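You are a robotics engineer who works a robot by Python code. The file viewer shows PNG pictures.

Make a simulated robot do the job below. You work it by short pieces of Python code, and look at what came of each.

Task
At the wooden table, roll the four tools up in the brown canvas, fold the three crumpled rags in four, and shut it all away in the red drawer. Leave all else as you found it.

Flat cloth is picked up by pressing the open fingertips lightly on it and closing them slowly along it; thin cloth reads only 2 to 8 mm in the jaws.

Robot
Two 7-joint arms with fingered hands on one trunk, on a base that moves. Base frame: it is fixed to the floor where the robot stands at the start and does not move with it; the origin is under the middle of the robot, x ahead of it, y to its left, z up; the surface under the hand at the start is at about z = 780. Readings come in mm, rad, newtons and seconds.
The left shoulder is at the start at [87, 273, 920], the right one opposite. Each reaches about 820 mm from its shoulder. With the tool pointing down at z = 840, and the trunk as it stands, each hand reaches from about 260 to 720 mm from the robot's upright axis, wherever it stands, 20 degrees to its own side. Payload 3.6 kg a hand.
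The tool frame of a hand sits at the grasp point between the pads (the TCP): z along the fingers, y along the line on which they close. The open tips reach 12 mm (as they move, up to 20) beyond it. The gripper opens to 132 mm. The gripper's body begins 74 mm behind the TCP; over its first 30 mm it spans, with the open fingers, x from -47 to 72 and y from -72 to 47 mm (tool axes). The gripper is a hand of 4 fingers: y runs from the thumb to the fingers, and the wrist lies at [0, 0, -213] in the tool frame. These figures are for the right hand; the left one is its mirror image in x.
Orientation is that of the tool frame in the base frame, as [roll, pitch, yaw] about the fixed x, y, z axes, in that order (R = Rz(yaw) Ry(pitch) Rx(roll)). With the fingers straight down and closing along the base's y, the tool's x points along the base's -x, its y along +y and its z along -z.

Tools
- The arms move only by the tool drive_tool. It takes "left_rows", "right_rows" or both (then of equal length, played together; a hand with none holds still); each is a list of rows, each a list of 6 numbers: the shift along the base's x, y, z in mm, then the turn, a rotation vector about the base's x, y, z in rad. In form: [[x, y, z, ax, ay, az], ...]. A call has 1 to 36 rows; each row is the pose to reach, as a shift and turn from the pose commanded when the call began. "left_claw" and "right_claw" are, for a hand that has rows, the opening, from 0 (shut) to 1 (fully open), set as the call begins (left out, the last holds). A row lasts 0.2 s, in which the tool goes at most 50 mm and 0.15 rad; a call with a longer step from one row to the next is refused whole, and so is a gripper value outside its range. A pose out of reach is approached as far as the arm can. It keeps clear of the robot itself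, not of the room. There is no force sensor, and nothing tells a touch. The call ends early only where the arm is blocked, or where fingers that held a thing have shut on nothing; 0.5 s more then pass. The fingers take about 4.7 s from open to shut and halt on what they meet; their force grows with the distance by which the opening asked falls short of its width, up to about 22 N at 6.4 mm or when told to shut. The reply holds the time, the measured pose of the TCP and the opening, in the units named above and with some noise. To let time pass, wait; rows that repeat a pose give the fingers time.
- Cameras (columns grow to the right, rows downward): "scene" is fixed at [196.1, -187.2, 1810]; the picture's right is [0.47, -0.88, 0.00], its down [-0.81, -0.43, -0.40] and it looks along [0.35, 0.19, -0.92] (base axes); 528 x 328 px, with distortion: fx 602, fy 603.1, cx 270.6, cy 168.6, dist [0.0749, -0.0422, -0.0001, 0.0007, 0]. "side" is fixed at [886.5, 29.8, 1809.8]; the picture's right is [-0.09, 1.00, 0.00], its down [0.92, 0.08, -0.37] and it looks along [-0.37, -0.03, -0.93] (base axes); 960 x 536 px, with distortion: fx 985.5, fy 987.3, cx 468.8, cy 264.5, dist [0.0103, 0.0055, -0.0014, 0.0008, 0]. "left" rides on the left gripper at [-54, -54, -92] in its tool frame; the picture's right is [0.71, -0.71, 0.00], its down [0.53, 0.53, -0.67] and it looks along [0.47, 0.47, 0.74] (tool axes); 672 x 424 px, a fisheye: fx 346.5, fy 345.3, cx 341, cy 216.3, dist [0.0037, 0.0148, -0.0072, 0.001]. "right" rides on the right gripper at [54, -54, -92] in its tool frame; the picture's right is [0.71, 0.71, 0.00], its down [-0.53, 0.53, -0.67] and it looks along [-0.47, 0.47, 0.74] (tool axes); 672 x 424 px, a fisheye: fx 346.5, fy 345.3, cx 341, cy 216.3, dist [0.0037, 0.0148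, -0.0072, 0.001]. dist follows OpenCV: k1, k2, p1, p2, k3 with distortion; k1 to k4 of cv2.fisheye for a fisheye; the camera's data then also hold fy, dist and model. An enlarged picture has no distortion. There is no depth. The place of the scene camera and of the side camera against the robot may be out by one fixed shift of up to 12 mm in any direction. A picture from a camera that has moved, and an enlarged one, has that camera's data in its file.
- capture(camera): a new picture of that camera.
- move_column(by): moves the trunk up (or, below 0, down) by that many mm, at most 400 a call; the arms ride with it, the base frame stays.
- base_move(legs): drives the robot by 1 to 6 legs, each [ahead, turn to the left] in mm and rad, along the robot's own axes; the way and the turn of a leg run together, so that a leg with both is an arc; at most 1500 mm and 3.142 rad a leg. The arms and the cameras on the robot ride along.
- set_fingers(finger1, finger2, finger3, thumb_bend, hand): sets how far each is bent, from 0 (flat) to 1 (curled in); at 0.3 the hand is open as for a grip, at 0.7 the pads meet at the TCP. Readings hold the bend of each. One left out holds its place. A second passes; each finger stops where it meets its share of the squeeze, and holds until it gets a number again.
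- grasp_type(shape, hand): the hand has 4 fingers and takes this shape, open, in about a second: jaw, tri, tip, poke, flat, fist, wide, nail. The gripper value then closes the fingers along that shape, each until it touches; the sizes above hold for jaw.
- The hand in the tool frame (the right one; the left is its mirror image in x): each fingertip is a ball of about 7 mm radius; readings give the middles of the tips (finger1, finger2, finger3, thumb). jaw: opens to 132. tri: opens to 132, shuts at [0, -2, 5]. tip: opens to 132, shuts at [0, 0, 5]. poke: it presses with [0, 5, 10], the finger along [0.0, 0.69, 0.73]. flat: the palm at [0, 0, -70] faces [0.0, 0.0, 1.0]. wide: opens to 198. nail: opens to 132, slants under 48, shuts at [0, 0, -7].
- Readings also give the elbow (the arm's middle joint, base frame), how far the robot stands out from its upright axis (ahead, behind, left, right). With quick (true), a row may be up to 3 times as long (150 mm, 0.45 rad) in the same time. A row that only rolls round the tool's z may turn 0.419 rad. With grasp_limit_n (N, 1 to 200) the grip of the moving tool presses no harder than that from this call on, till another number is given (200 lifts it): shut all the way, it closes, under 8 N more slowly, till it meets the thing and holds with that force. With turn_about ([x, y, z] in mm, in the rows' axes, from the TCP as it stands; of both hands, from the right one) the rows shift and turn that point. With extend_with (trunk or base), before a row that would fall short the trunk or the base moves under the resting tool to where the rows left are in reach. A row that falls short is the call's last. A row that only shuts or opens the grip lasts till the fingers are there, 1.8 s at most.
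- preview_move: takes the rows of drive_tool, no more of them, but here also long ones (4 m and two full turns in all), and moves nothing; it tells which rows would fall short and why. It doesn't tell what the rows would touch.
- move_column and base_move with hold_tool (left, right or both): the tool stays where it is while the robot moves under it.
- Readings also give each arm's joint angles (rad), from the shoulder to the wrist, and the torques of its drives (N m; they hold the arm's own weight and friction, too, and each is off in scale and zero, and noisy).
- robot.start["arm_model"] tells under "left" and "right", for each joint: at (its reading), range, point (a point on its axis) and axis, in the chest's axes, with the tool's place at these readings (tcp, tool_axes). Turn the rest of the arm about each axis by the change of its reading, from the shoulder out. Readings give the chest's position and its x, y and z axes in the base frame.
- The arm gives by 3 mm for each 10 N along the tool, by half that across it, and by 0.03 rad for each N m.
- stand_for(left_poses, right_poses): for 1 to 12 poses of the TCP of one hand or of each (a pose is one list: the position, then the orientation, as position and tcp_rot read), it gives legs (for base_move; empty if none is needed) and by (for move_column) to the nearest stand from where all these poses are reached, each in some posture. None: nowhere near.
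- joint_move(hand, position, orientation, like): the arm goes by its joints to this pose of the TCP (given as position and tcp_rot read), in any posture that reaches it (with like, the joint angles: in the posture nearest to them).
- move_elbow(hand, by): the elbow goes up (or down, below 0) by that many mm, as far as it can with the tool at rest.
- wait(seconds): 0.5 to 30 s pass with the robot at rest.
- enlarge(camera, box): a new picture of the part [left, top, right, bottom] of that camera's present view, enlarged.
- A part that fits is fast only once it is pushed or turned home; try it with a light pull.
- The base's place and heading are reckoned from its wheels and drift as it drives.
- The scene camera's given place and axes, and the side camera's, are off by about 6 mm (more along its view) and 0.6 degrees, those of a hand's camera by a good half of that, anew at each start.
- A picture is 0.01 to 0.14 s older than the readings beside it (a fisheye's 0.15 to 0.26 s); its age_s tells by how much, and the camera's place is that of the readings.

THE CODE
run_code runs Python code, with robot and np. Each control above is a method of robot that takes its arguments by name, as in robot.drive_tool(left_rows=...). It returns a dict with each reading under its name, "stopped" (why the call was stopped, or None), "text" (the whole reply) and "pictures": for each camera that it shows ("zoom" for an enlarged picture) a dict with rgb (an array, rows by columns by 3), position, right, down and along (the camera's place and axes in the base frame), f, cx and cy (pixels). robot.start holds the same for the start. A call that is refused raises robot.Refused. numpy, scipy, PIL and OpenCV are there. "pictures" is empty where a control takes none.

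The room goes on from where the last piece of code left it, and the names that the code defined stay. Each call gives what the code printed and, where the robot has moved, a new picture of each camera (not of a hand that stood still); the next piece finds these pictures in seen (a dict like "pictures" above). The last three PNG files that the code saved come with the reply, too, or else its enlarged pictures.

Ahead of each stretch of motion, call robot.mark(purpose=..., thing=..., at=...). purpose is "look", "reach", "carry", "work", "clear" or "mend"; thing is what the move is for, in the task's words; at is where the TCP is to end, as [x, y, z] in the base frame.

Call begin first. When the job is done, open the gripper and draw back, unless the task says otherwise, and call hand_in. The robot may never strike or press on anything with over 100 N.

Request:
begin()

```text
The code runs in /workdir/runs/start0.
time_s: 0.0
left_position: [480.3, 175.2, 930.1]
left_tcp_rot: [-3.135, 0.005, 3.141]
left_finger_gap: 132.0
left_shape: jaw
left_bend: [0.3, 0.3, 0.3, 0.3]
left_fingertips: [[-73.4, 0.2, 4.8], [0.2, 72.7, 4.9], [73.4, 0.6, 5.2], [0.4, -72.9, 6.0]]
left_joint angles: [2.307, 1.058, -1.525, 1.597, -0.998, 1.695, -0.536]
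left_joint torques: [11.74, 2.04, 5.37, -3.06, 0.02, -0.09, 0.05]
left_elbow: [312.0, 408.0, 1090.9]
right_position: [514.6, -213.4, 980.4]
right_tcp_rot: [-3.137, 0.002, 3.14]
right_finger_gap: 132.0
right_shape: jaw
right_bend: [0.3, 0.3, 0.3, 0.3]
right_fingertips: [[71.3, 0.2, 5.4], [-0.7, 72.4, 5.6], [-72.3, -0.3, 5.2], [-0.5, -73.3, 4.8]]
right_joint angles: [2.567, 0.997, -1.929, 1.316, 2.325, -1.7, -0.859]
right_joint torques: [12.57, 1.41, 3.0, -3.48, -0.07, 0.04, 0.18]
right_elbow: [283.8, -381.1, 1138.8]
trunk travel left (down, up): [-172.0, 504.0]
robot x, y, heading: [1.3, 0.3, 0.002]
stands out: [590.0, 250.0, 480.0, 460.0]
chest position: [47.4, 0.1, 894.7]
chest axes: [[0.9752, 0.0, -0.2215], [0.0, 1.0, 0.0], [0.2215, 0.0, 0.9752]]
at 0 s; pictures: scene, right, left, side
```

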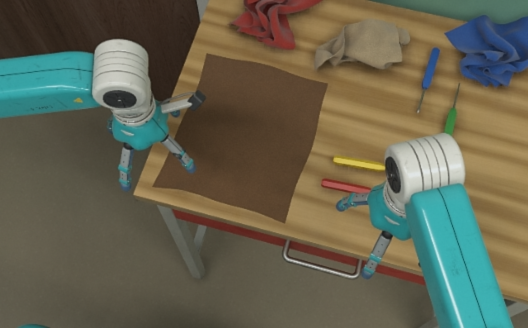

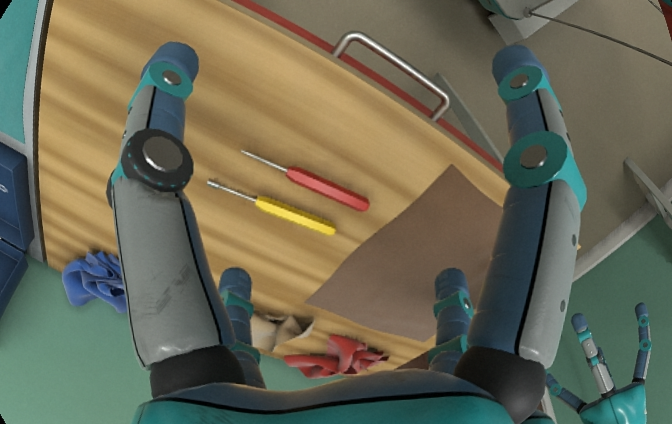

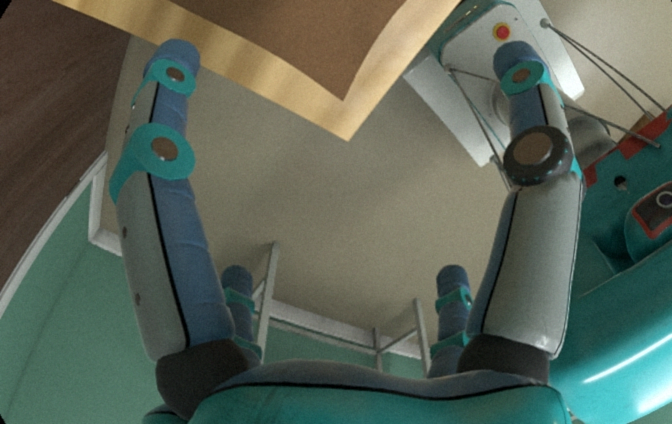

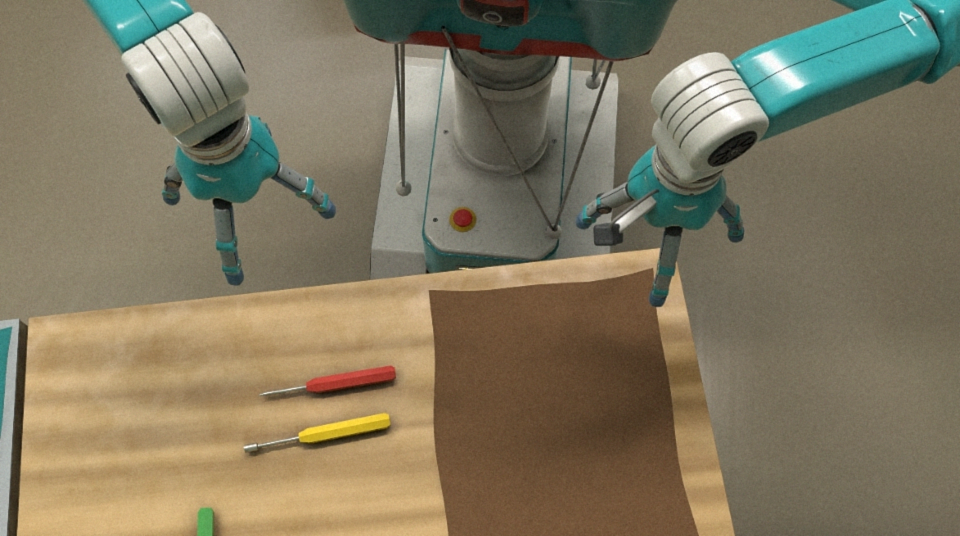

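```python
import numpy as np, cv2, json
from PIL import Image
S=robot.start
print(S.keys())
for k,v in S['pictures'].items():
    print(k,{a:(b if a!='rgb' else b.shape) for a,b in v.items()})
print(S['arm_model'])
print(S['text'])
```

```text
dict_keys(['stopped', 'text', 'time_s', 'left_position', 'left_tcp_rot', 'left_finger_gap', 'left_shape', 'left_bend', 'left_fingertips', 'left_joint angles', 'left_joint torques', 'left_elbow', 'right_position', 'right_tcp_rot', 'right_finger_gap', 'right_shape', 'right_bend', 'right_fingertips', 'right_joint angles', 'right_joint torques', 'right_elbow', 'trunk travel left (down, up)', 'robot x, y, heading', 'stands out', 'chest position', 'chest axes', 'pictures', 'arm_model'])
scene {'position': array([ 196.1, -187.2, 1810. ]), 'right': array([ 0.4718, -0.8817,  0.    ]), 'down': array([-0.8082, -0.4324, -0.3997]), 'along': array([ 0.3524,  0.1886, -0.9166]), 'f': 602.0, 'cx': 270.6, 'cy': 168.6, 'fy': 603.1, 'dist': array([ 0.0749, -0.0422, -0.0001,  0.0007,  0.    ]), 'model': 'radial', 'age_s': 0.106, 'rgb': (328, 528, 3)}
right {'position': array([ 459.8, -267.2, 1073.3]), 'right': array([-0.7058,  0.7084, -0.0055]), 'down': array([0.5262, 0.5294, 0.6654]), 'along': array([ 0.4743,  0.4668, -0.7465]), 'f': 346.5, 'cx': 341.0, 'cy': 216.3, 'fy': 345.3, 'dist': array([ 0.0037,  0.0148, -0.0072,  0.001 ]), 'model': 'fisheye', 'age_s': 0.171, 'rgb': (424, 672, 3)}
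left {'position': array([ 534.7,  123. , 1022.7]), 'right': array([-0.7069, -0.7073,  0.002 ]), 'down': array([-0.5293,  0.5309,  0.6617]), 'along': array([-0.4691,  0.4667, -0.7497]), 'f': 346.5, 'cx': 341.0, 'cy': 216.3, 'fy': 345.3, 'dist': array([ 0.0037,  0.0148, -0.0072,  0.001 ]), 'model': 'fisheye', 'age_s': 0.176, 'rgb': (424, 672, 3)}
side {'position': array([ 886.5,   29.8, 1809.8]), 'right': array([-0.0906,  0.9959,  0.    ]), 'down': array([ 0.9241,  0.0841, -0.3728]), 'along': array([-0.3713, -0.0338, -0.9279]), 'f': 985.5, 'cx': 468.8, 'cy': 264.5, 'fy': 987.3, 'dist': array([ 0.0103,  0.0055, -0.0014,  0.0008,  0.    ]), 'model': 'radial', 'age_s': 0.117, 'rgb': (536, 960, 3)}
{'left': {'at': [2.30785, 1.05715, -1.52542, 1.59663, -0.99885, 1.69489, -0.53529], 'range': [[-1.15192, 2.96706], [-0.40143, 2.56563], [-2.56563, 2.56563], [0.03491, 2.51327], [-2.86234, 2.86234], [-2.00713, 2.00713], [-3.00197, 3.00197]], 'point': [[18.7, 214.6, 1.3], [33.5, 272.7, 33.4], [83.8, 320.6, 96.2], [215.1, 407.9, 250.1], [273.8, 343.6, 292.1], [364.5, 176.6, 339.3], [377.0, 176.2, 285.8]], 'axis': [[0.0003, -0.9553, -0.2955], [-0.6729, -0.2188, 0.7066], [-0.5374, -0.5118, -0.6703], [0.6953, 0.1808, -0.6956], [-0.4632, 0.8528, -0.2413], [0.8384, 0.5099, 0.1926], [-0.2277, 0.0066, 0.9737]], 'slides': [False, False, False, False, False, False, False], 'tcp': [413.0, 175.1, 132.0], 'tool_axes': [[-0.9737, 0.0003, -0.2277], [0.0018, 1.0, -0.0064], [0.2277, -0.0066, -0.9737]]}, 'right': {'at': [2.56755, 0.99728, -1.92772, 1.31511, 2.3246, -1.6996, -0.85835], 'range': [[-1.15192, 2.96706], [-0.40143, 2.56563], [-2.56563, 2.56563], [0.03491, 2.51327], [-2.86234, 2.86234], [-2.00713, 2.00713], [-3.00197, 3.00197]], 'point': [[18.7, -214.6, 1.3], [29.5, -271.7, 36.6], [68.4, -311.3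, 112.0], [177.2, -381.0, 290.5], [249.4, -339.0, 339.3], [387.4, -212.3, 396.2], [399.7, -212.6, 342.6]], 'axis': [[-0.0003, -0.9553, 0.2955], [0.8403, -0.1605, -0.5179], [0.4154, -0.4232, 0.8052], [-0.6656, 0.462, 0.5862], [0.7049, 0.6471, 0.2904], [0.6343, -0.7584, 0.1502], [0.2242, -0.0054, -0.9745]], 'slides': [False, False, False, False, False, False, False], 'tcp': [435.1, -213.5, 188.7], 'tool_axes': [[-0.9745, 0.0025, -0.2242], [0.0037, 1.0, -0.0047], [0.2242, -0.0054, -0.9745]]}}
time_s: 0.0
left_position: [480.3, 175.2, 930.1]
left_tcp_rot: [-3.135, 0.005, 3.141]
left_finger_gap: 132.0
left_shape: jaw
left_bend: [0.3, 0.3, 0.3, 0.3]
left_fingertips: [[-73.4, 0.2, 4.8], [0.2, 72.7, 4.9], [73.4, 0.6, 5.2], [0.4, -72.9, 6.0]]
left_joint angles: [2.307, 1.058, -1.525, 1.597, -0.998, 1.695, -0.536]
left_joint torques: [11.74, 2.04, 5.37, -3.06, 0.02, -0.09, 0.05]
left_elbow: [312.0, 408.0, 1090.9]
right_position: [514.6, -213.4, 980.4]
right_tcp_rot: [-3.137, 0.002, 3.14]
right_finger_gap: 132.0
right_shape: jaw
right_bend: [0.3, 0.3, 0.3, 0.3]
right_fingertips: [[71.3, 0.2, 5.4], [-0.7, 72.4, 5.6], [-72.3, -0.3, 5.2], [-0.5, -73.3, 4.8]]
right_joint angles: [2.567, 0.997, -1.929, 1.316, 2.325, -1.7, -0.859]
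right_joint torques: [12.57, 1.41, 3.0, -3.48, -0.07, 0.04, 0.18]
right_elbow: [283.8, -381.1, 1138.8]
trunk travel left (down, up): [-172.0, 504.0]
robot x, y, heading: [1.3, 0.3, 0.002]
stands out: [590.0, 250.0, 480.0, 460.0]
chest position: [47.4, 0.1, 894.7]
chest axes: [[0.9752, 0.0, -0.2215], [0.0, 1.0, 0.0], [0.2215, 0.0, 0.9752]]
at 0 s; pictures: none, as the robot has not moved
```

```python
from scipy.spatial.transform import Rotation as Rot
def ray(P,u,v):
    f=P['f'];fy=P.get('fy',f);K=np.array([[f,0,P['cx']],[0,fy,P['cy']],[0,0,1.]])
    pt=np.array([[[u,v]]],float)
    if 'dist' in P and P.get('model')=='fisheye':
        x,y=cv2.fisheye.undistortPoints(pt,K,np.array(P['dist'],float))[0,0]
    elif 'dist' in P:
        x,y=cv2.undistortPoints(pt,K,np.array(P['dist'],float))[0,0]
    else:
        x,y=(u-P['cx'])/f,(v-P['cy'])/fy
    d=np.array(P['along'])+x*np.array(P['right'])+y*np.array(P['down'])
    return np.array(P['position'],float),d/np.linalg.norm(d)
def hit(P,u,v,z=780):
    o,d=ray(P,u,v); return o+d*(z-o[2])/d[2]
def proj(P,X):
    X=np.atleast_2d(np.array(X,float))-P['position']
    c=np.stack([X@P['right'],X@P['down'],X@P['along']],1)
    f=P['f'];fy=P.get('fy',f);K=np.array([[f,0,P['cx']],[0,fy,P['cy']],[0,0,1.]])
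    if 'dist' in P and P.get('model')=='fisheye':
        r=np.hypot(c[:,0],c[:,1])+1e-9; th=np.arctan2(r,c[:,2]);k=P['dist']
        td=th*(1+k[0]*th**2+k[1]*th**4+k[2]*th**6+k[3]*th**8)
        return np.stack([f*td*c[:,0]/r+P['cx'],fy*td*c[:,1]/r+P['cy']],1)
    x=c[:,0]/c[:,2];y=c[:,1]/c[:,2]
    if 'dist' in P:
        k1,k2,p1,p2,k3=P['dist'];r2=x*x+y*y;rad=1+k1*r2+k2*r2*r2+k3*r2**3
        x,y=x*rad+2*p1*x*y+p2*(r2+2*x*x),y*rad+p1*(r2+2*y*y)+2*p2*x*y
    return np.stack([f*x+P['cx'],fy*y+P['cy']],1)
def tri(obs):
    A=np.zeros((3,3));b=np.zeros(3);R=[]
    for P,u,v in obs:
        o,d=ray(P,u,v);M=np.eye(3)-np.outer(d,d);A+=M;b+=M@o;R.append((o,M))
    X=np.linalg.solve(A,b)
    return X,[round(float(np.linalg.norm(M@(X-o))),1) for o,M in R]
def ortho(P,x0,x1,y0,y1,z=780,s=1.5,grid=50,name=None):
    # image: up = +x, left = +y
    xs=np.arange(x1,x0,-1/s);ys=np.arange(y1,y0,-1/s)
    YY,XX=np.meshgrid(ys,xs)
    uv=proj(P,np.stack([XX.ravel(),YY.ravel(),np.full(XX.size,z)],1)).astype(np.float32)
    im=cv2.remap(np.ascontiguousarray(P['rgb']),uv[:,0].reshape(XX.shape),uv[:,1].reshape(XX.shape),cv2.INTER_CUBIC)
    if grid:
        ov=im.copy()
        for x in range(int(np.ceil(x0/grid))*grid,int(x1)+1,grid):
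            r=int(round((x1-x)*s));cv2.line(ov,(0,r),(im.shape[1],r),(255,255,255),1)
        for y in range(int(np.ceil(y0/grid))*grid,int(y1)+1,grid):
            c=int(round((y1-y)*s));cv2.line(ov,(c,0),(c,im.shape[0]),(255,255,255),1)
        im=cv2.addWeighted(ov,0.3,im,0.7,0)
        for x in range(int(np.ceil(x0/grid))*grid,int(x1)+1,grid):
            r=int(round((x1-x)*s));cv2.putText(im,str(x),(2,r-2),0,0.4,(0,255,255),1)
        for y in range(int(np.ceil(y0/grid))*grid,int(y1)+1,grid):
            c=int(round((y1-y)*s));cv2.putText(im,str(y),(c+2,12),0,0.4,(0,255,255),1)
    if name: Image.fromarray(im).save(name)
    return im
P0=S['pictures']
z=robot.enlarge(camera='scene',box=[0,0,528,328])
print({a:(b if a!='rgb' else b.shape) for a,b in z['pictures']['zoom'].items()})
ortho(P0['scene'],350,1100,-700,300,s=1.1,name='a.png')
ortho(P0['side'],350,1100,-700,300,s=1.1,name='b.png')
ortho(P0['right'],350,1100,-700,300,s=1.1,name='c.png');
```

```text
{'position': array([ 196.1, -187.2, 1810. ]), 'right': array([ 0.4718, -0.8817,  0.    ]), 'down': array([-0.8082, -0.4324, -0.3997]), 'along': array([ 0.3524,  0.1886, -0.9166]), 'f': 606.9, 'cx': 270.6, 'cy': 168.6, 'age_s': 0.106, 'rgb': (328, 528, 3)}
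at 0 s; pictures: a.png, b.png, c.png
```

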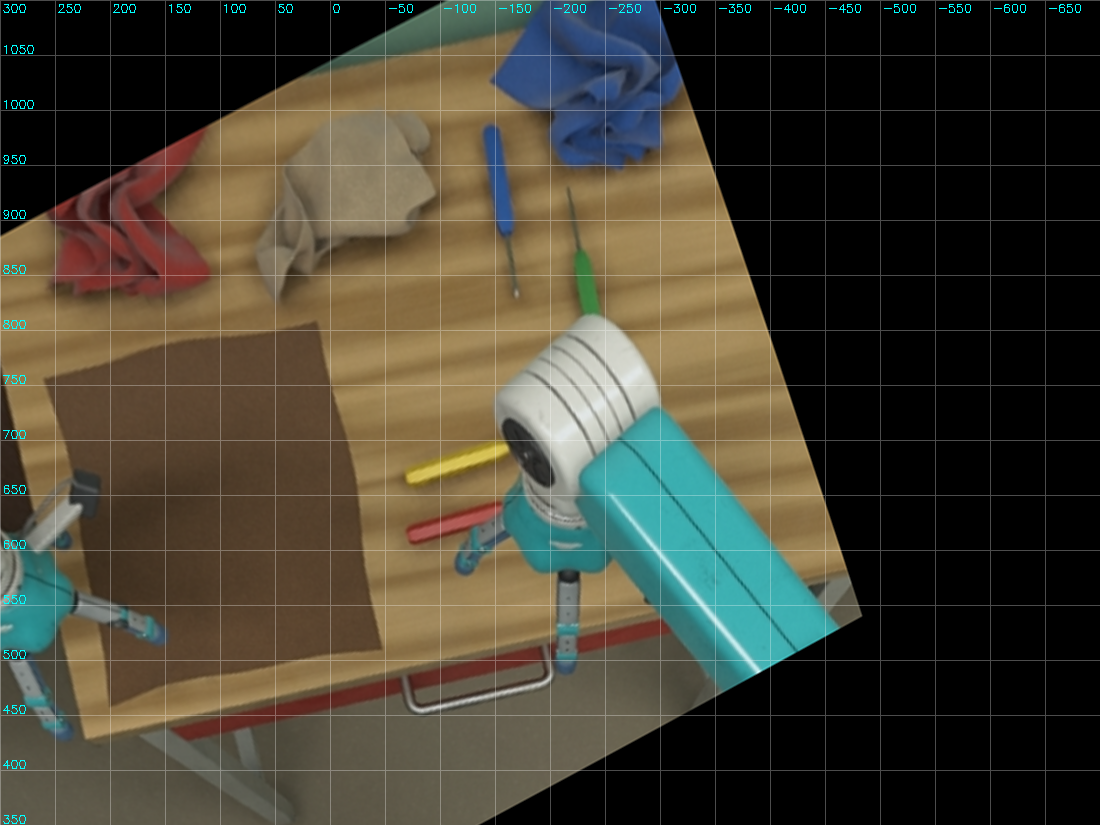

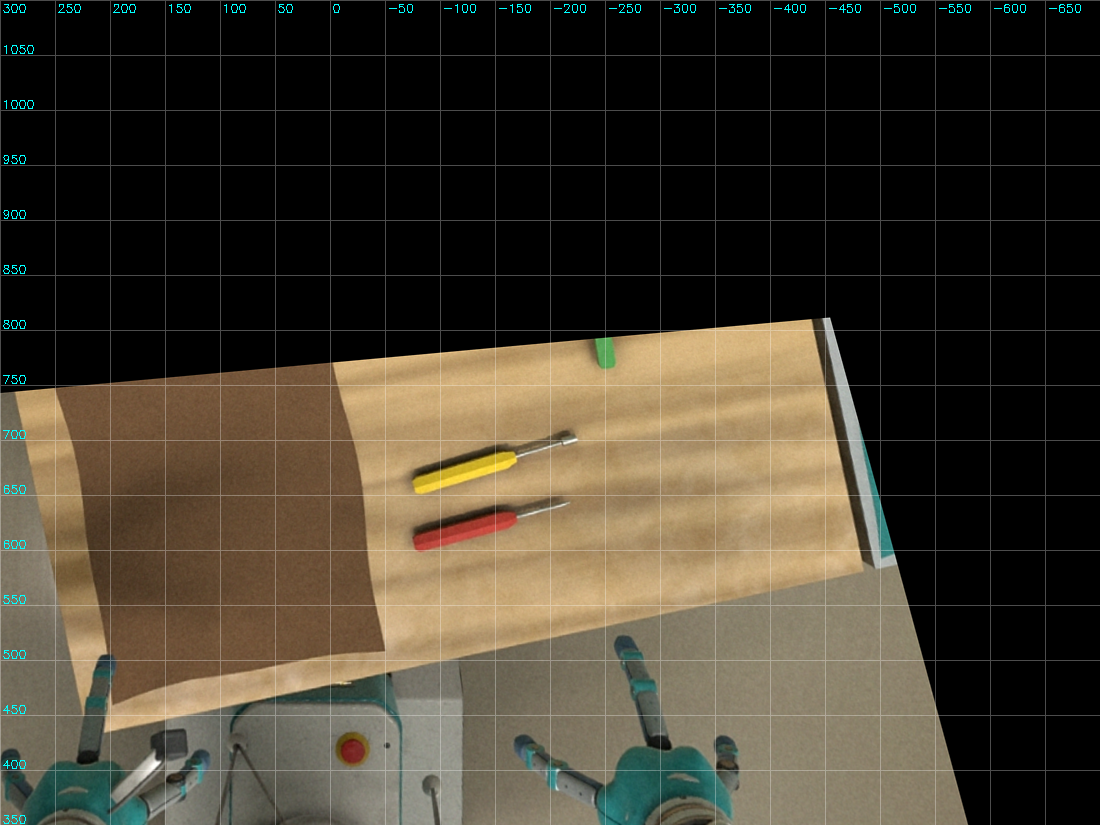

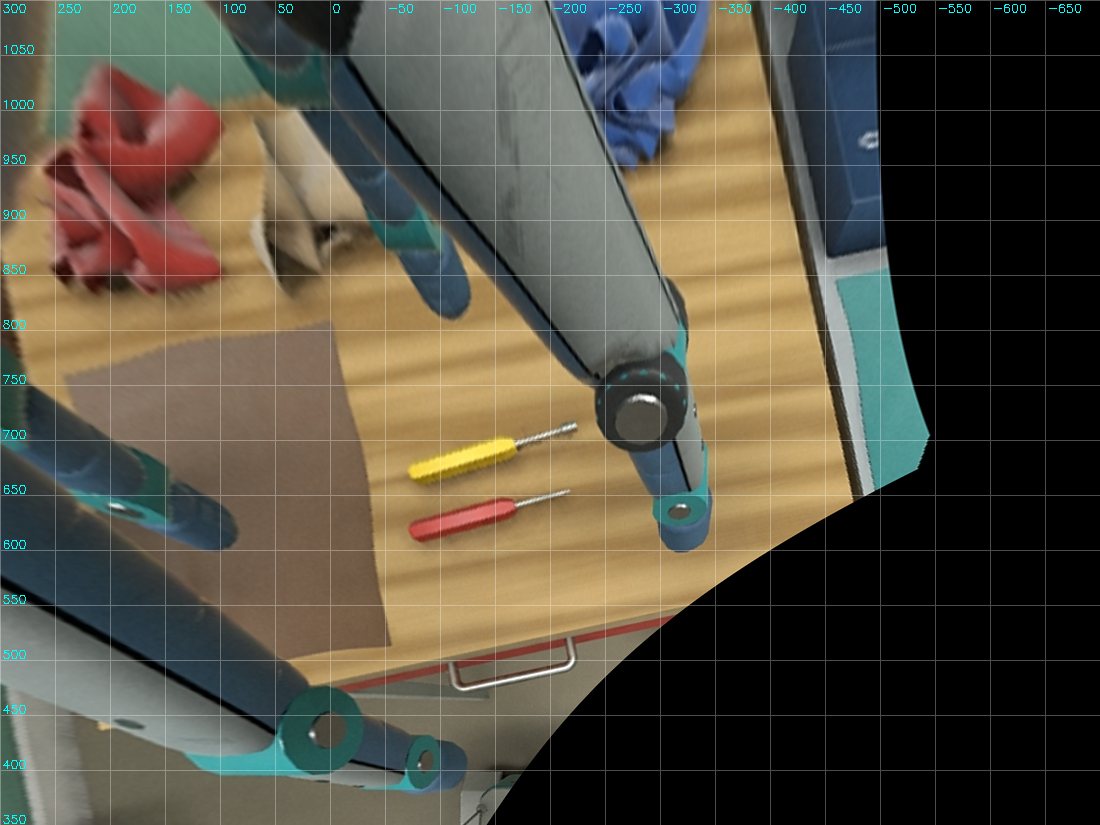

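```python
def zoom(cam,box,name=None):
    r=robot.enlarge(camera=cam,box=[int(b) for b in box]);p=r['pictures']['zoom']
    if name: Image.fromarray(p['rgb']).save(name)
    return p
Z1=zoom('scene',[220,0,420,100],'a.png')
Z2=zoom('scene',[388,0,528,150],'b.png')
Z3=zoom('scene',[130,170,430,328],'c.png')
print(Z1['rgb'].shape,Z2['rgb'].shape,Z3['rgb'].shape)
```

```text
(328, 528, 3) (328, 528, 3) (328, 528, 3)
at 0 s; pictures: a.png, b.png, c.png
```

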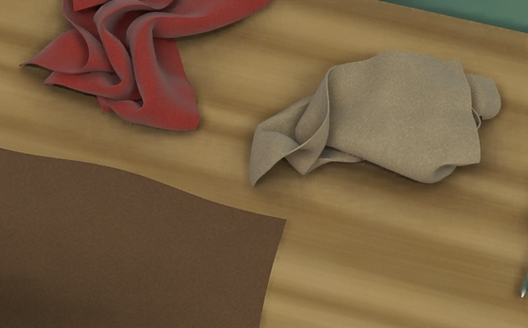

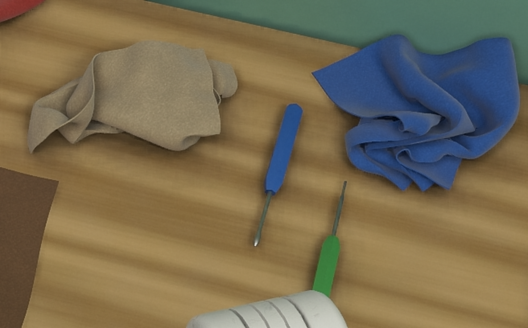

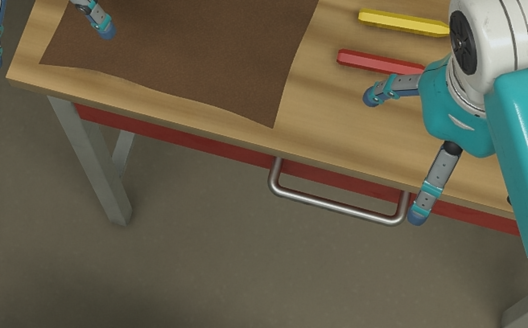

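```python
Z4=zoom('side',[220,340,420,480],'a.png')
Z5=zoom('right',[230,0,530,200],'b.png')
Z6=zoom('right',[240,280,440,400],'c.png')
print(Z4['rgb'].shape,Z5['rgb'].shape,Z6['rgb'].shape)
```

```text
(538, 960, 3) (672, 672, 3) (672, 672, 3)
at 0 s; pictures: a.png, b.png, c.png
```

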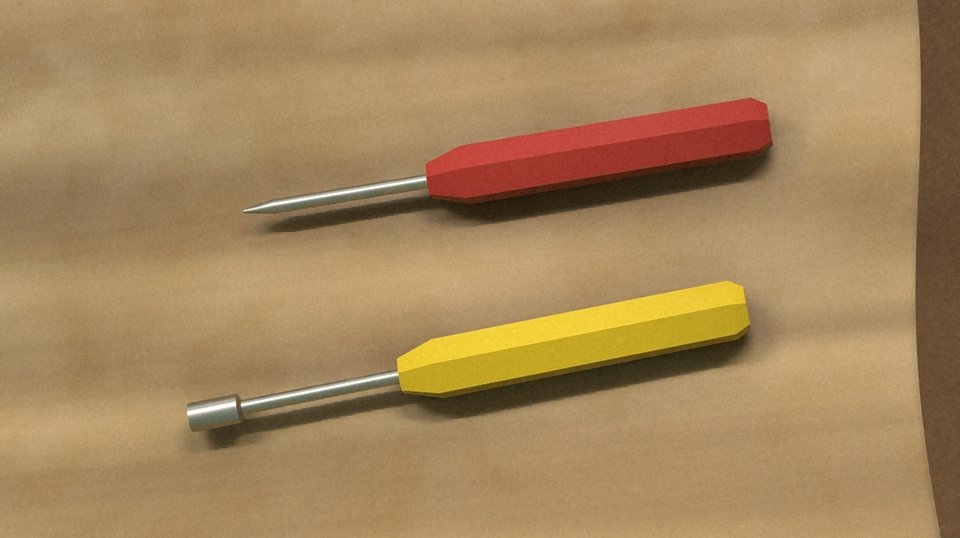

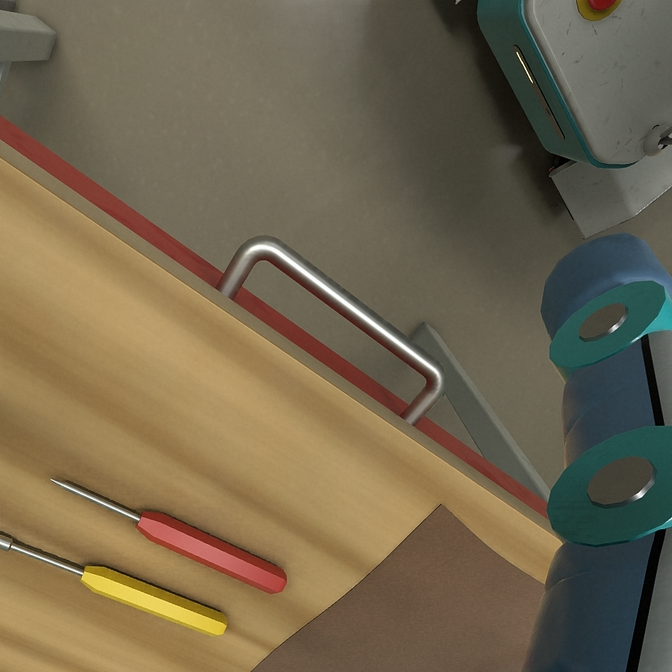

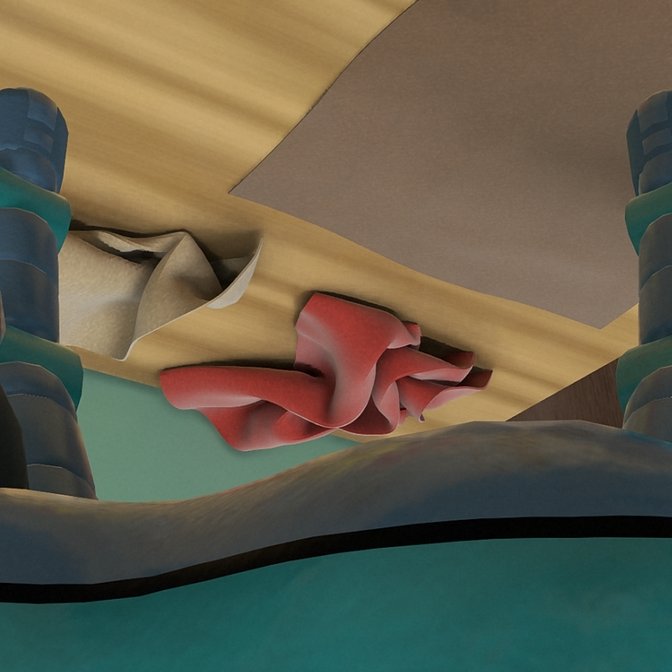

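```python
print('canvas NR',tri([(Z3,273,127),(Z5,441,504),(P0['side'],429.5,290.5)]))
print('canvas NR scene/side',tri([(Z3,273,127),(P0['side'],429.5,290.5)]))
print('canvas FR',tri([(Z1,286,219),(Z6,229,193)]))
print('canvas NL',tri([(Z3,40,63),(P0['left'],343,100),(P0['side'],652,270)]))
print('table NL',tri([(Z3,6,77),(P0['left'],348,141)]))
print('red tip',tri([(Z4,244,212),(Z5,51,480)]))
print('handle L',tri([(Z3,275,190),(Z5,436,379)]))
print('handle R',tri([(Z3,396,221),(Z5,259,246)]))
print('estop',tri([(P0['side'],462,218),(P0['left'],502,31)]))
print('rod foot',tri([(P0['side'],556,230),(P0['left'],452,68)]))
zoom('left',[380,0,672,300],'a.png');zoom('side',[300,0,720,290],'b.png');zoom('left',[100,180,500,424],'c.png');
```

```text
canvas NR (array([511.47310733, -49.21301885, 777.66593649]), [1.7, 3.4, 2.8])
canvas NR scene/side (array([510.35687603, -48.26350136, 782.54982109]), [0.1, 0.1])
canvas FR (array([817.82529383,  11.51979625, 769.93504906]), [3.3, 3.3])
canvas NL (array([460.35356927, 197.71772261, 773.56929702]), [3.3, 4.4, 1.1])
table NL (array([430.80133835, 221.26238174, 770.17074558]), [3.8, 3.8])
red tip (array([ 647.56214406, -217.15552088,  789.79688142]), [1.8, 1.8])
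handle L (array([479.30664141, -69.35636751, 685.38268218]), [1.8, 1.8])
handle R (array([ 510.73390635, -200.60054072,  675.50173244]), [0.7, 0.7])
estop (array([208.48942411, -43.54875859, 304.34559937]), [6.3, 6.3])
rod foot (array([293.5519239 , 104.48964879, 483.4959574 ]), [3.4, 3.4])
at 0 s; pictures: a.png, b.png, c.png
```

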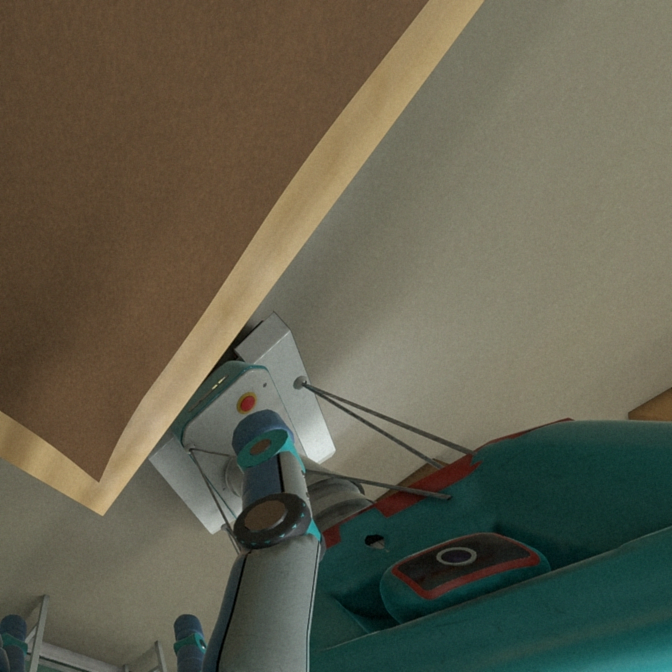

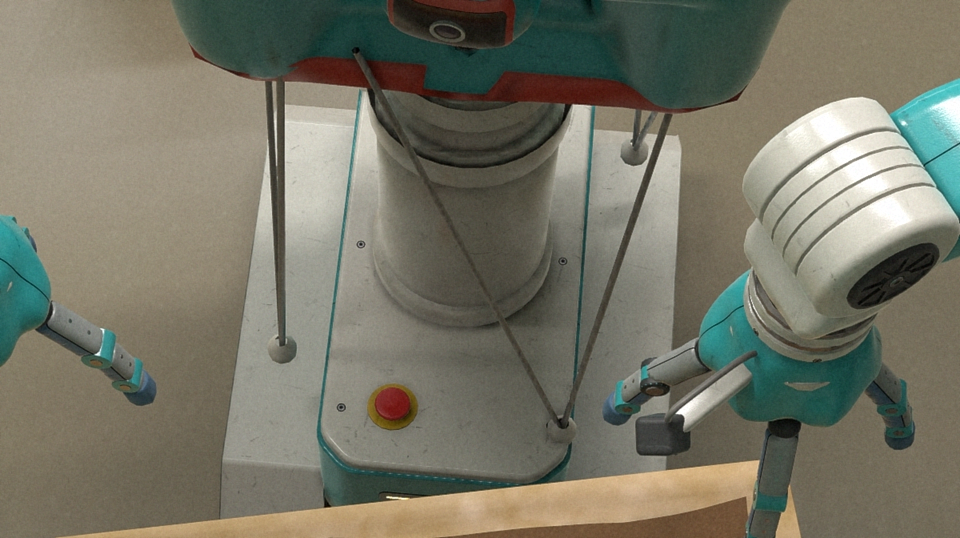

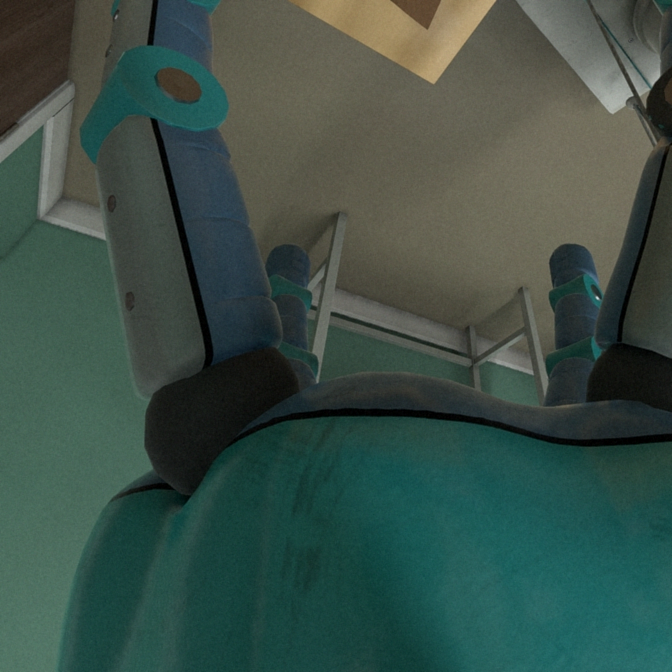

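```python
Za=zoom('left',[380,0,672,300]);Zb=zoom('side',[300,0,720,290])
print('chest lens',tri([(Za,456,556),(Zb,446,31)]))
print('rod top',tri([(Za,449,496),(Zb,356,50)]))
print('rod foot L',tri([(Za,190,451),(Zb,561,429)]))
print('rod foot R',tri([(Za,299,382),(Zb,282,349)]))
print('estop',tri([(Za,247,403),(Zb,392,403)]))
a=hit(P0['side'],29,317);b=hit(P0['side'],662,249);c=hit(Z3,6,77)
print(a,b,c,np.degrees(np.arctan2(a[0]-b[0],b[1]-a[1])))
D=[np.pi,0,np.pi]
print(robot.stand_for(left_poses=[[900,180,790]+D,[520,100,790]+D],right_poses=[[950,-150,790]+D,[1000,-240,790]+D,[560,-50,790]+D]))
print(robot.preview_move(right_rows=[[400,60,-190,0,0,0]]))
print(robot.preview_move(right_rows=[[200,60,-190,0,0,0]])['text'])
```

```text
chest lens (array([167.16958612, -11.23064832, 813.52683365]), [3.7, 3.7])
rod top (array([117.80175408, -78.62463001, 711.61428332]), [5.8, 5.8])
rod foot L (array([232.57938691, 107.8484132 , 347.17995414]), [0.8, 0.8])
rod foot R (array([ 146.48834392, -152.41240278,  271.27196868]), [6.0, 6.0])
estop (array([205.78476333, -43.01648545, 302.38047275]), [5.4, 5.4])
[ 580.5566673  -484.42018703  780.        ] [435.86699817 208.43122968 780.        ] [428.75866503 221.39787961 780.        ] 11.795678874748804
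{'stopped': None, 'text': 'legs: None\nby: None', 'legs': None, 'by': None, 'pictures': {}}
{'stopped': None, 'text': 'right hand would fall short: row 1 (row 1: the arm is stretched; short by 297.0 mm and 0.0 rad; no clear posture reaches the last pose from here; it does with the base 300.0 mm ahead and 0.0 to the left; with extend_with the robot looks for a place from which the rows are in reach)\nright fingertips at the last pose, as now bent (base frame): [[842.0, -153.0, 787.0], [914.0, -81.0, 786.0], [986.0, -154.0, 787.0], [913.0, -226.0, 787.0]]', 'right hand would fall short': 'row 1 (row 1: the arm is stretched; short by 297.0 mm and 0.0 rad; no clear posture reaches the last pose from here; it does with the base 300.0 mm ahead and 0.0 to the left; with extend_with the robot looks for a place from which the rows are in reach)', 'right fingertips at the last pose, as now bent (base frame)': [[842.0, -153.0, 787.0], [914.0, -81.0, 786.0], [986.0, -154.0, 787.0], [913.0, -226.0, 787.0]], 'pictures': {}}
right hand would fall short: row 1 (row 1: the arm is stretched; short by 64.0 mm and 0.0 rad; no clear posture reaches the last pose from here; it does with the base 100.0 mm ahead and 0.0 to the left; it does with the tool turned by [0.367, -0.367, 0.0] rad about the base axes; with extend_with the robot looks for a place from which the rows are in reach)
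right fingertips at the last pose, as now bent (base frame): [[642.0, -153.0, 787.0], [714.0, -81.0, 786.0], [786.0, -154.0, 787.0], [713.0, -226.0, 787.0]]
at 0 s; pictures: scene, side, 012_zoom.png, 013_zoom.png
```

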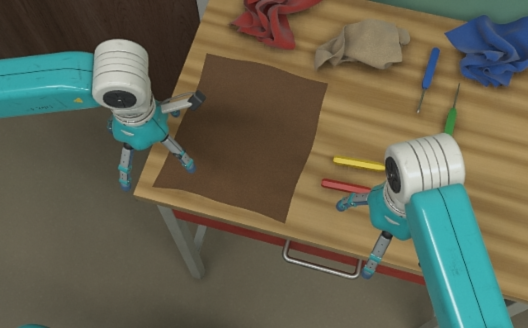

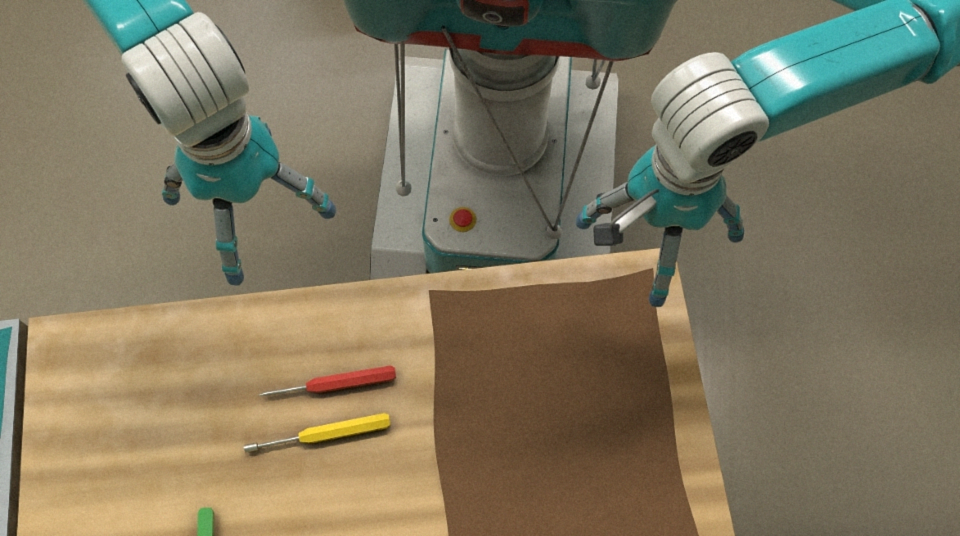

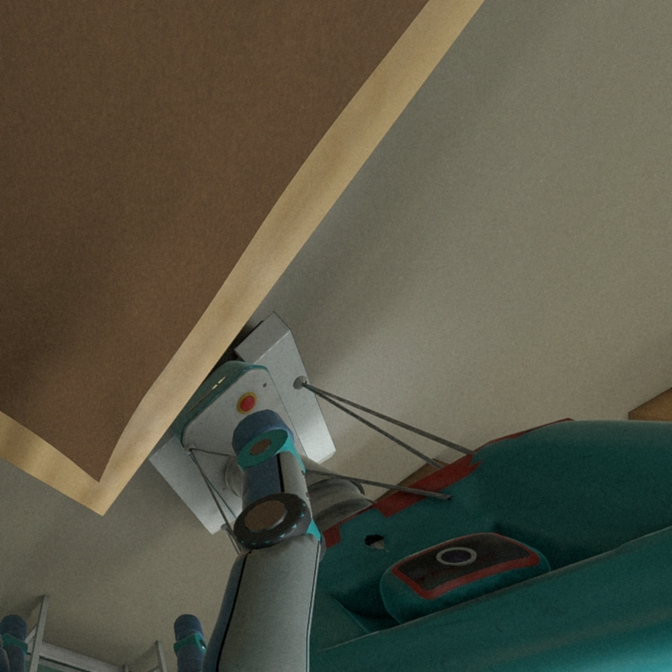

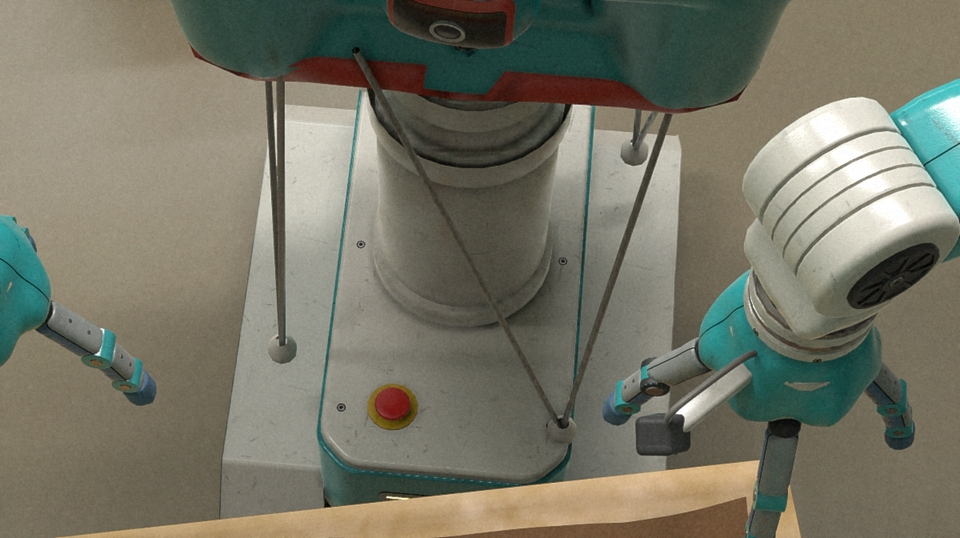

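```python
from scipy.optimize import least_squares
AM=S['arm_model']
def fk(hand,q,full=False):
    m=AM[hand];R=np.eye(3);t=np.zeros(3);pts=[]
    for i in range(7):
        a=np.array(m['axis'][i]);a=a/np.linalg.norm(a);p=np.array(m['point'][i])
        pts.append(R@p+t)
        Ri=Rot.from_rotvec(a*(q[i]-m['at'][i])).as_matrix()
        t=R@(p-Ri@p)+t;R=R@Ri
    T=R@np.array(m['tcp'])+t;A=R@np.array(m['tool_axes']).T
    return (T,A,np.array(pts)) if full else (T,A)
CP=np.array(S['chest position']);CA=np.array(S['chest axes']).T
T,A,pts=fk('left',S['left_joint angles'],True);print(CP+CA@T,CA@A,(pts@CA.T+CP).round())
def ik(hand,p,R,q0,cp=None,ca=None):
    cp=CP if cp is None else cp; ca=CA if ca is None else ca
    pc=ca.T@(np.array(p)-cp);Rc=ca.T@R;rg=np.array(AM[hand]['range'])
    q0=np.clip(q0,rg[:,0]+0.051,rg[:,1]-0.051)
    def f(q):
        T,A=fk(hand,q);return np.r_[(T-pc),200*Rot.from_matrix(A@Rc.T).as_rotvec(),0.5*(q-q0)]
    r=least_squares(f,q0,bounds=(rg[:,0]+0.05,rg[:,1]-0.05),max_nfev=60)
    e=f(r.x);T,A,pts=fk(hand,r.x,True)
    return r.x,np.linalg.norm(e[:3]),np.linalg.norm(e[3:6])/200,(pts@ca.T+cp)
RD=Rot.from_euler('xyz',[np.pi,0,np.pi]).as_matrix()
def Rx(a):return Rot.from_euler('x',a,degrees=True).as_matrix()
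def Ry(a):return Rot.from_euler('y',a,degrees=True).as_matrix()
def Rz(a):return Rot.from_euler('z',a,degrees=True).as_matrix()
np.set_printoptions(precision=2,suppress=True,linewidth=170)
for hand,y in (('left',150),('right',150),('right',100)):
  for x in (350,400,450,500):
    q=np.array(S[hand+'_joint angles'])
    out=[]
    for tl in (0,-45,0,25,45):
        q,e,er,pts=ik(hand,[x,y,800],Ry(tl)@Rz(45 if hand=='right' else -45)@RD,q)
        if tl in(-45,45): print(hand,x,y,tl,q,round(e),round(er,2),'elbow',pts[3].round())
```

```text
[479.23169902 175.40677044 931.77844483] [[-9.99994803e-01  7.26508468e-04  5.12211986e-03]
 [ 6.92998694e-04  9.99994242e-01 -7.39076862e-03]
 [-5.12528919e-03 -7.42919737e-03 -9.99989482e-01]] [[  66.  215.  892.]
 [  87.  273.  920.]
 [ 150.  321.  970.]
 [ 313.  408. 1091.]
 [ 379.  344. 1119.]
 [ 478.  177. 1145.]
 [ 478.  177. 1090.]]
left 350 150 -45 [ 1.95  0.74 -1.19  2.46 -1.74  1.96 -0.22] 41 0.21 elbow [384. 343. 997.]
left 350 150 45 [ 1.56  0.84 -1.01  1.74 -0.79  1.96 -0.9 ] 0 0.0 elbow [375. 405. 895.]
left 400 150 -45 [ 2.92  0.68 -2.32  2.46 -1.83  0.81 -0.07] 23 0.11 elbow [ 228.  278. 1203.]
left 400 150 45 [ 2.14  0.82 -1.9   1.5  -0.46  1.72 -1.49] 0 0.0 elbow [ 366.  356. 1038.]
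left 450 150 -45 [ 2.92  0.66 -2.48  2.46 -2.17  0.72  0.12] 2 0.01 elbow [ 231.  277. 1201.]
left 450 150 45 [ 2.08  0.71 -1.87  1.21 -0.5   1.87 -1.57] 0 0.0 elbow [ 382.  329. 1014.]
left 500 150 -45 [ 1.95  1.07 -1.47  2.33 -2.14  1.47 -0.57] 0 0.0 elbow [ 343.  434. 1008.]
left 500 150 45 [ 2.22  0.41 -2.52  0.82 -0.07  1.96 -2.  ] 1 0.01 elbow [ 382.  239. 1023.]
right 350 150 -45 [ 2.89 -0.   -1.78  1.71  1.75 -1.1  -0.13] 0 0.0 elbow [ 206.  -73. 1135.]
right 350 150 45 [ 2.06 -0.1  -1.39  0.58  2.52 -1.89 -1.14] 0 0.0 elbow [344. -93. 946.]
right 400 150 -45 [ 2.77  0.02 -1.83  1.63  1.68 -1.1  -0.22] 0 0.0 elbow [ 240.  -84. 1121.]
right 400 150 45 [ 2.13 -0.17 -1.75  0.3   2.81 -1.96 -1.35] 13 0.07 elbow [329. -74. 946.]
right 450 150 -45 [ 2.68  0.04 -1.88  1.52  1.63 -1.09 -0.33] 0 0.0 elbow [ 267.  -93. 1105.]
right 450 150 45 [ 2.11 -0.16 -1.8   0.21  2.81 -1.96 -1.42] 33 0.16 elbow [334. -79. 940.]
right 500 150 -45 [ 2.6   0.04 -1.94  1.39  1.63 -1.05 -0.46] 0 0.0 elbow [ 286.  -97. 1088.]
right 500 150 45 [ 2.06 -0.11 -1.42  0.19  2.39 -1.92 -1.43] 54 0.26 elbow [343. -91. 942.]
right 350 100 -45 [ 2.82  0.13 -1.75  1.93  1.62 -1.15 -0.01] 0 0.0 elbow [ 233. -109. 1148.]
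right 350 100 45 [ 1.99  0.15 -1.37  0.98  2.51 -1.78 -1.04] 0 0.0 elbow [ 380. -163.  953.]
right 400 100 -45 [ 2.7   0.17 -1.8   1.85  1.53 -1.17 -0.12] 0 0.0 elbow [ 270. -126. 1131.]
right 400 100 45 [ 2.09 -0.01 -1.66  0.53  2.71 -1.96 -1.32] 0 0.0 elbow [ 356. -114.  957.]
right 450 100 -45 [ 2.59  0.21 -1.83  1.75  1.47 -1.17 -0.24] 0 0.0 elbow [ 297. -140. 1113.]
right 450 100 45 [ 2.11 -0.03 -1.83  0.38  2.81 -1.96 -1.44] 17 0.1 elbow [ 354. -111.  955.]
right 500 100 -45 [ 2.51  0.22 -1.86  1.62  1.44 -1.13 -0.37] 0 0.0 elbow [ 317. -149. 1095.]
right 500 100 45 [ 2.09 -0.03 -1.88  0.26  2.81 -1.96 -1.52] 38 0.19 elbow [ 356. -111.  947.]
at 0 s; pictures: none, as the robot has not moved
```

```python
TH=0.206
def simlegs(legs,p=(1.3,0.3,0.002)):
    x,y,h=p;tr=[]
    for s,a in legs:
        for i in range(40):
            h+=a/80;x+=s/40*np.cos(h);y+=s/40*np.sin(h);h+=a/80;tr.append((x,y,h))
    return np.array(tr)
def mk(v):return [[0,v[0]],[v[1],0],[60,TH-0.002-v[0]],[60,0]]
r=least_squares(lambda v:simlegs(mk(v))[-1,:2]-[230,-107],[-0.7,150]);legs=mk(r.x);print(legs)
tr=simlegs(legs)
ud=np.array([np.cos(TH),np.sin(TH)])
for c in ((170,200),(180,0),(120,200)):
    pp=np.array([[x+c[0]*np.cos(h)-c[1]*np.sin(h),y+c[0]*np.sin(h)+c[1]*np.cos(h)] for x,y,h in tr])
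    print(c,((pp-[432,221])@ud).max())
# reference pictures before the robot hides the table
REF={}
for i,box in enumerate([[130,40,330,165],[130,130,330,255],[300,0,500,125],[328,100,528,225],[200,0,360,100]]):
    REF['scene%d'%i]=zoom('scene',box)
robot.mark(purpose='reach',thing='the four tools on the wooden table',at=[665,162,930])
R_=robot.base_move(legs=[[float(a),float(b)] for a,b in legs]);print(R_['text'])
```

```text
[[0, np.float64(-0.7421054155473376)], [np.float64(154.69792497637073), 0], [60, np.float64(0.9461054155473375)], [60, 0]]
(170, 200) -94.82022644149782
(180, 0) -84.82022644149761
(120, 200) -143.0121115092902
time_s: 7.0
left_position: [677.5, 129.8, 930.1]
left_tcp_rot: [-3.135, 0.003, -2.971]
left_finger_gap: 132.0
left_shape: jaw
left_bend: [0.3, 0.3, 0.3, 0.3]
left_fingertips: [[-73.4, 0.2, 4.8], [0.2, 72.7, 4.9], [73.4, 0.6, 5.2], [0.4, -72.9, 6.0]]
left_joint angles: [2.306, 1.058, -1.522, 1.595, -1.0, 1.698, -0.536]
left_joint torques: [11.43, 1.76, 5.07, -2.85, 0.03, -0.11, -0.01]
left_elbow: [472.1, 330.9, 1091.0]
right_position: [777.2, -247.6, 979.7]
right_tcp_rot: [-3.137, 0.0, -2.972]
right_finger_gap: 132.0
right_shape: jaw
right_bend: [0.3, 0.3, 0.3, 0.3]
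right_fingertips: [[71.3, 0.2, 5.4], [-0.7, 72.4, 5.6], [-72.3, -0.3, 5.2], [-0.5, -73.3, 4.8]]
right_joint angles: [2.564, 0.998, -1.92, 1.316, 2.321, -1.702, -0.855]
right_joint torques: [12.47, 1.05, 2.82, -3.57, 0.01, -0.02, 0.15]
right_elbow: [578.9, -452.1, 1138.0]
trunk travel left (down, up): [-172.0, 504.0]
robot x, y, heading: [234.3, -126.3, 0.172]
stands out: [590.0, 250.0, 480.0, 460.0]
chest position: [280.7, -116.6, 894.7]
chest axes: [[0.9608, 0.1662, -0.2221], [-0.1704, 0.9854, 0.0002], [0.2188, 0.0377, 0.975]]
at 7 s; pictures: scene, right, left, side, 020_zoom.png, 021_zoom.png, 022_zoom.png
```

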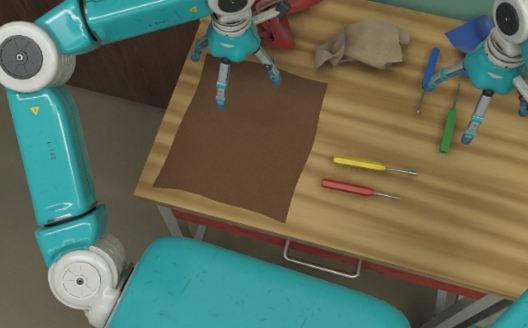

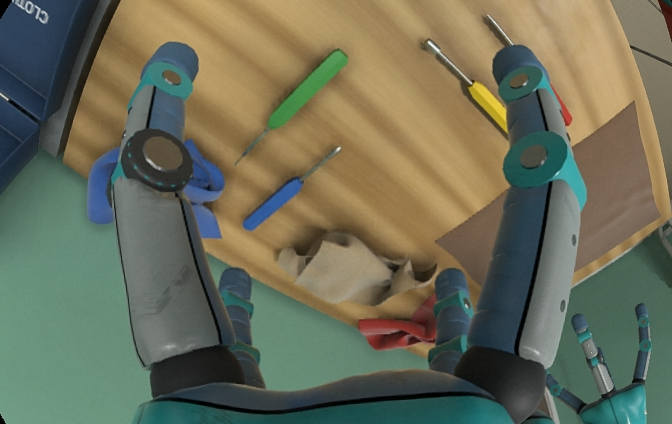

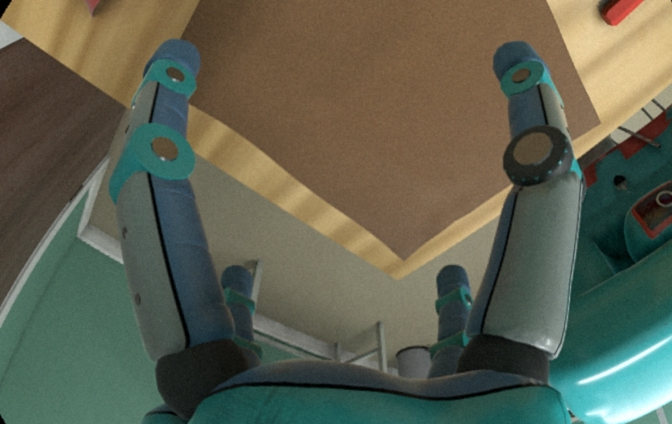

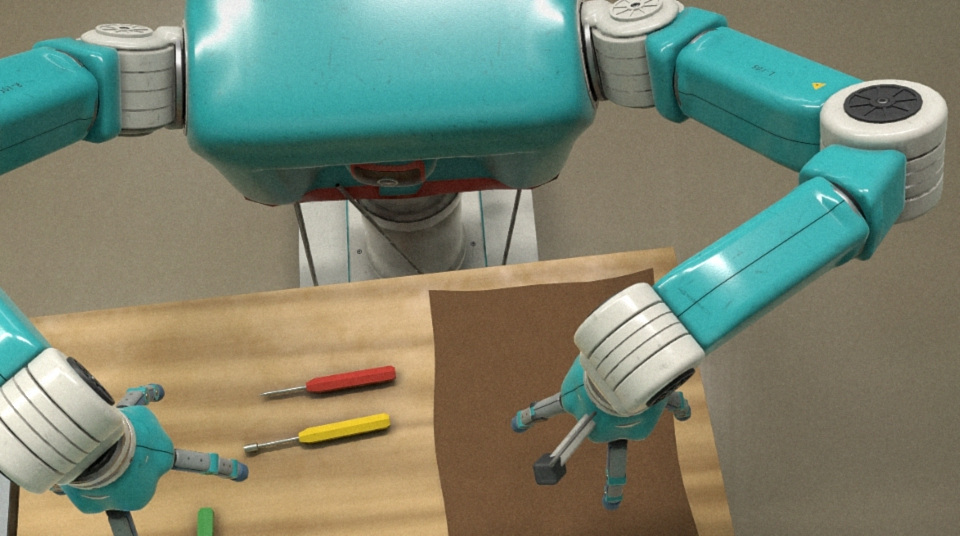

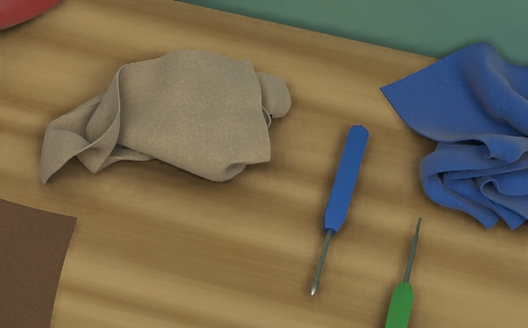

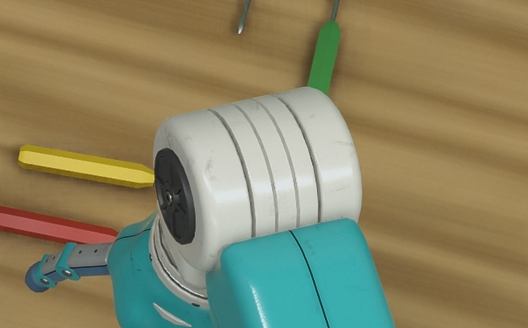

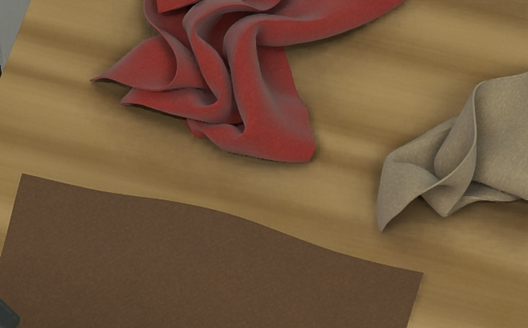

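```python
LAST=R_
def pose(hand,r=None):
    r=r or LAST
    return np.array(r[hand+'_position'],float),Rot.from_euler('xyz',r[hand+'_tcp_rot']).as_matrix()
def tips(hand,r=None):
    r=r or LAST;p,R=pose(hand,r);return np.array(r[hand+'_fingertips'])@R.T+p
def drawball(im,P,X,rad=7,col=(255,255,0)):
    d=X-P['position'];d/=np.linalg.norm(d);a=np.cross(d,[0.3,0.2,1]);a/=np.linalg.norm(a);b=np.cross(d,a)
    t=np.linspace(0,2*np.pi,40);uv=proj(P,X+rad*(np.outer(np.cos(t),a)+np.outer(np.sin(t),b)))
    cv2.polylines(im,[np.int32(uv*8)],True,col,1,cv2.LINE_AA,3)
P1=dict(seen)
for hand,nm in (('left','a.png'),('right','b.png')):
    ims=[]
    for X in tips(hand):
        u,v=proj(P1[hand],X)[0]
        Z=zoom(hand,[u-55,max(v-55,0),u+55,v+55]);im=Z['rgb'].copy();drawball(im,Z,X);ims.append(cv2.resize(im,(448,448),interpolation=cv2.INTER_AREA))
    Image.fromarray(np.vstack([np.hstack(ims[:2]),np.hstack(ims[2:])])).save(nm)
Z=zoom('side',[480,370,720,535]);im=Z['rgb'].copy()
for X in tips('left'):drawball(im,Z,X)
Z=zoom('side',[30,370,270,535]);im2=Z['rgb'].copy()
for X in tips('right'):drawball(im2,Z,X)
Image.fromarray(np.vstack([im,im2])).save('c.png')
```

```text
at 7 s; pictures: a.png, b.png, c.png
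```

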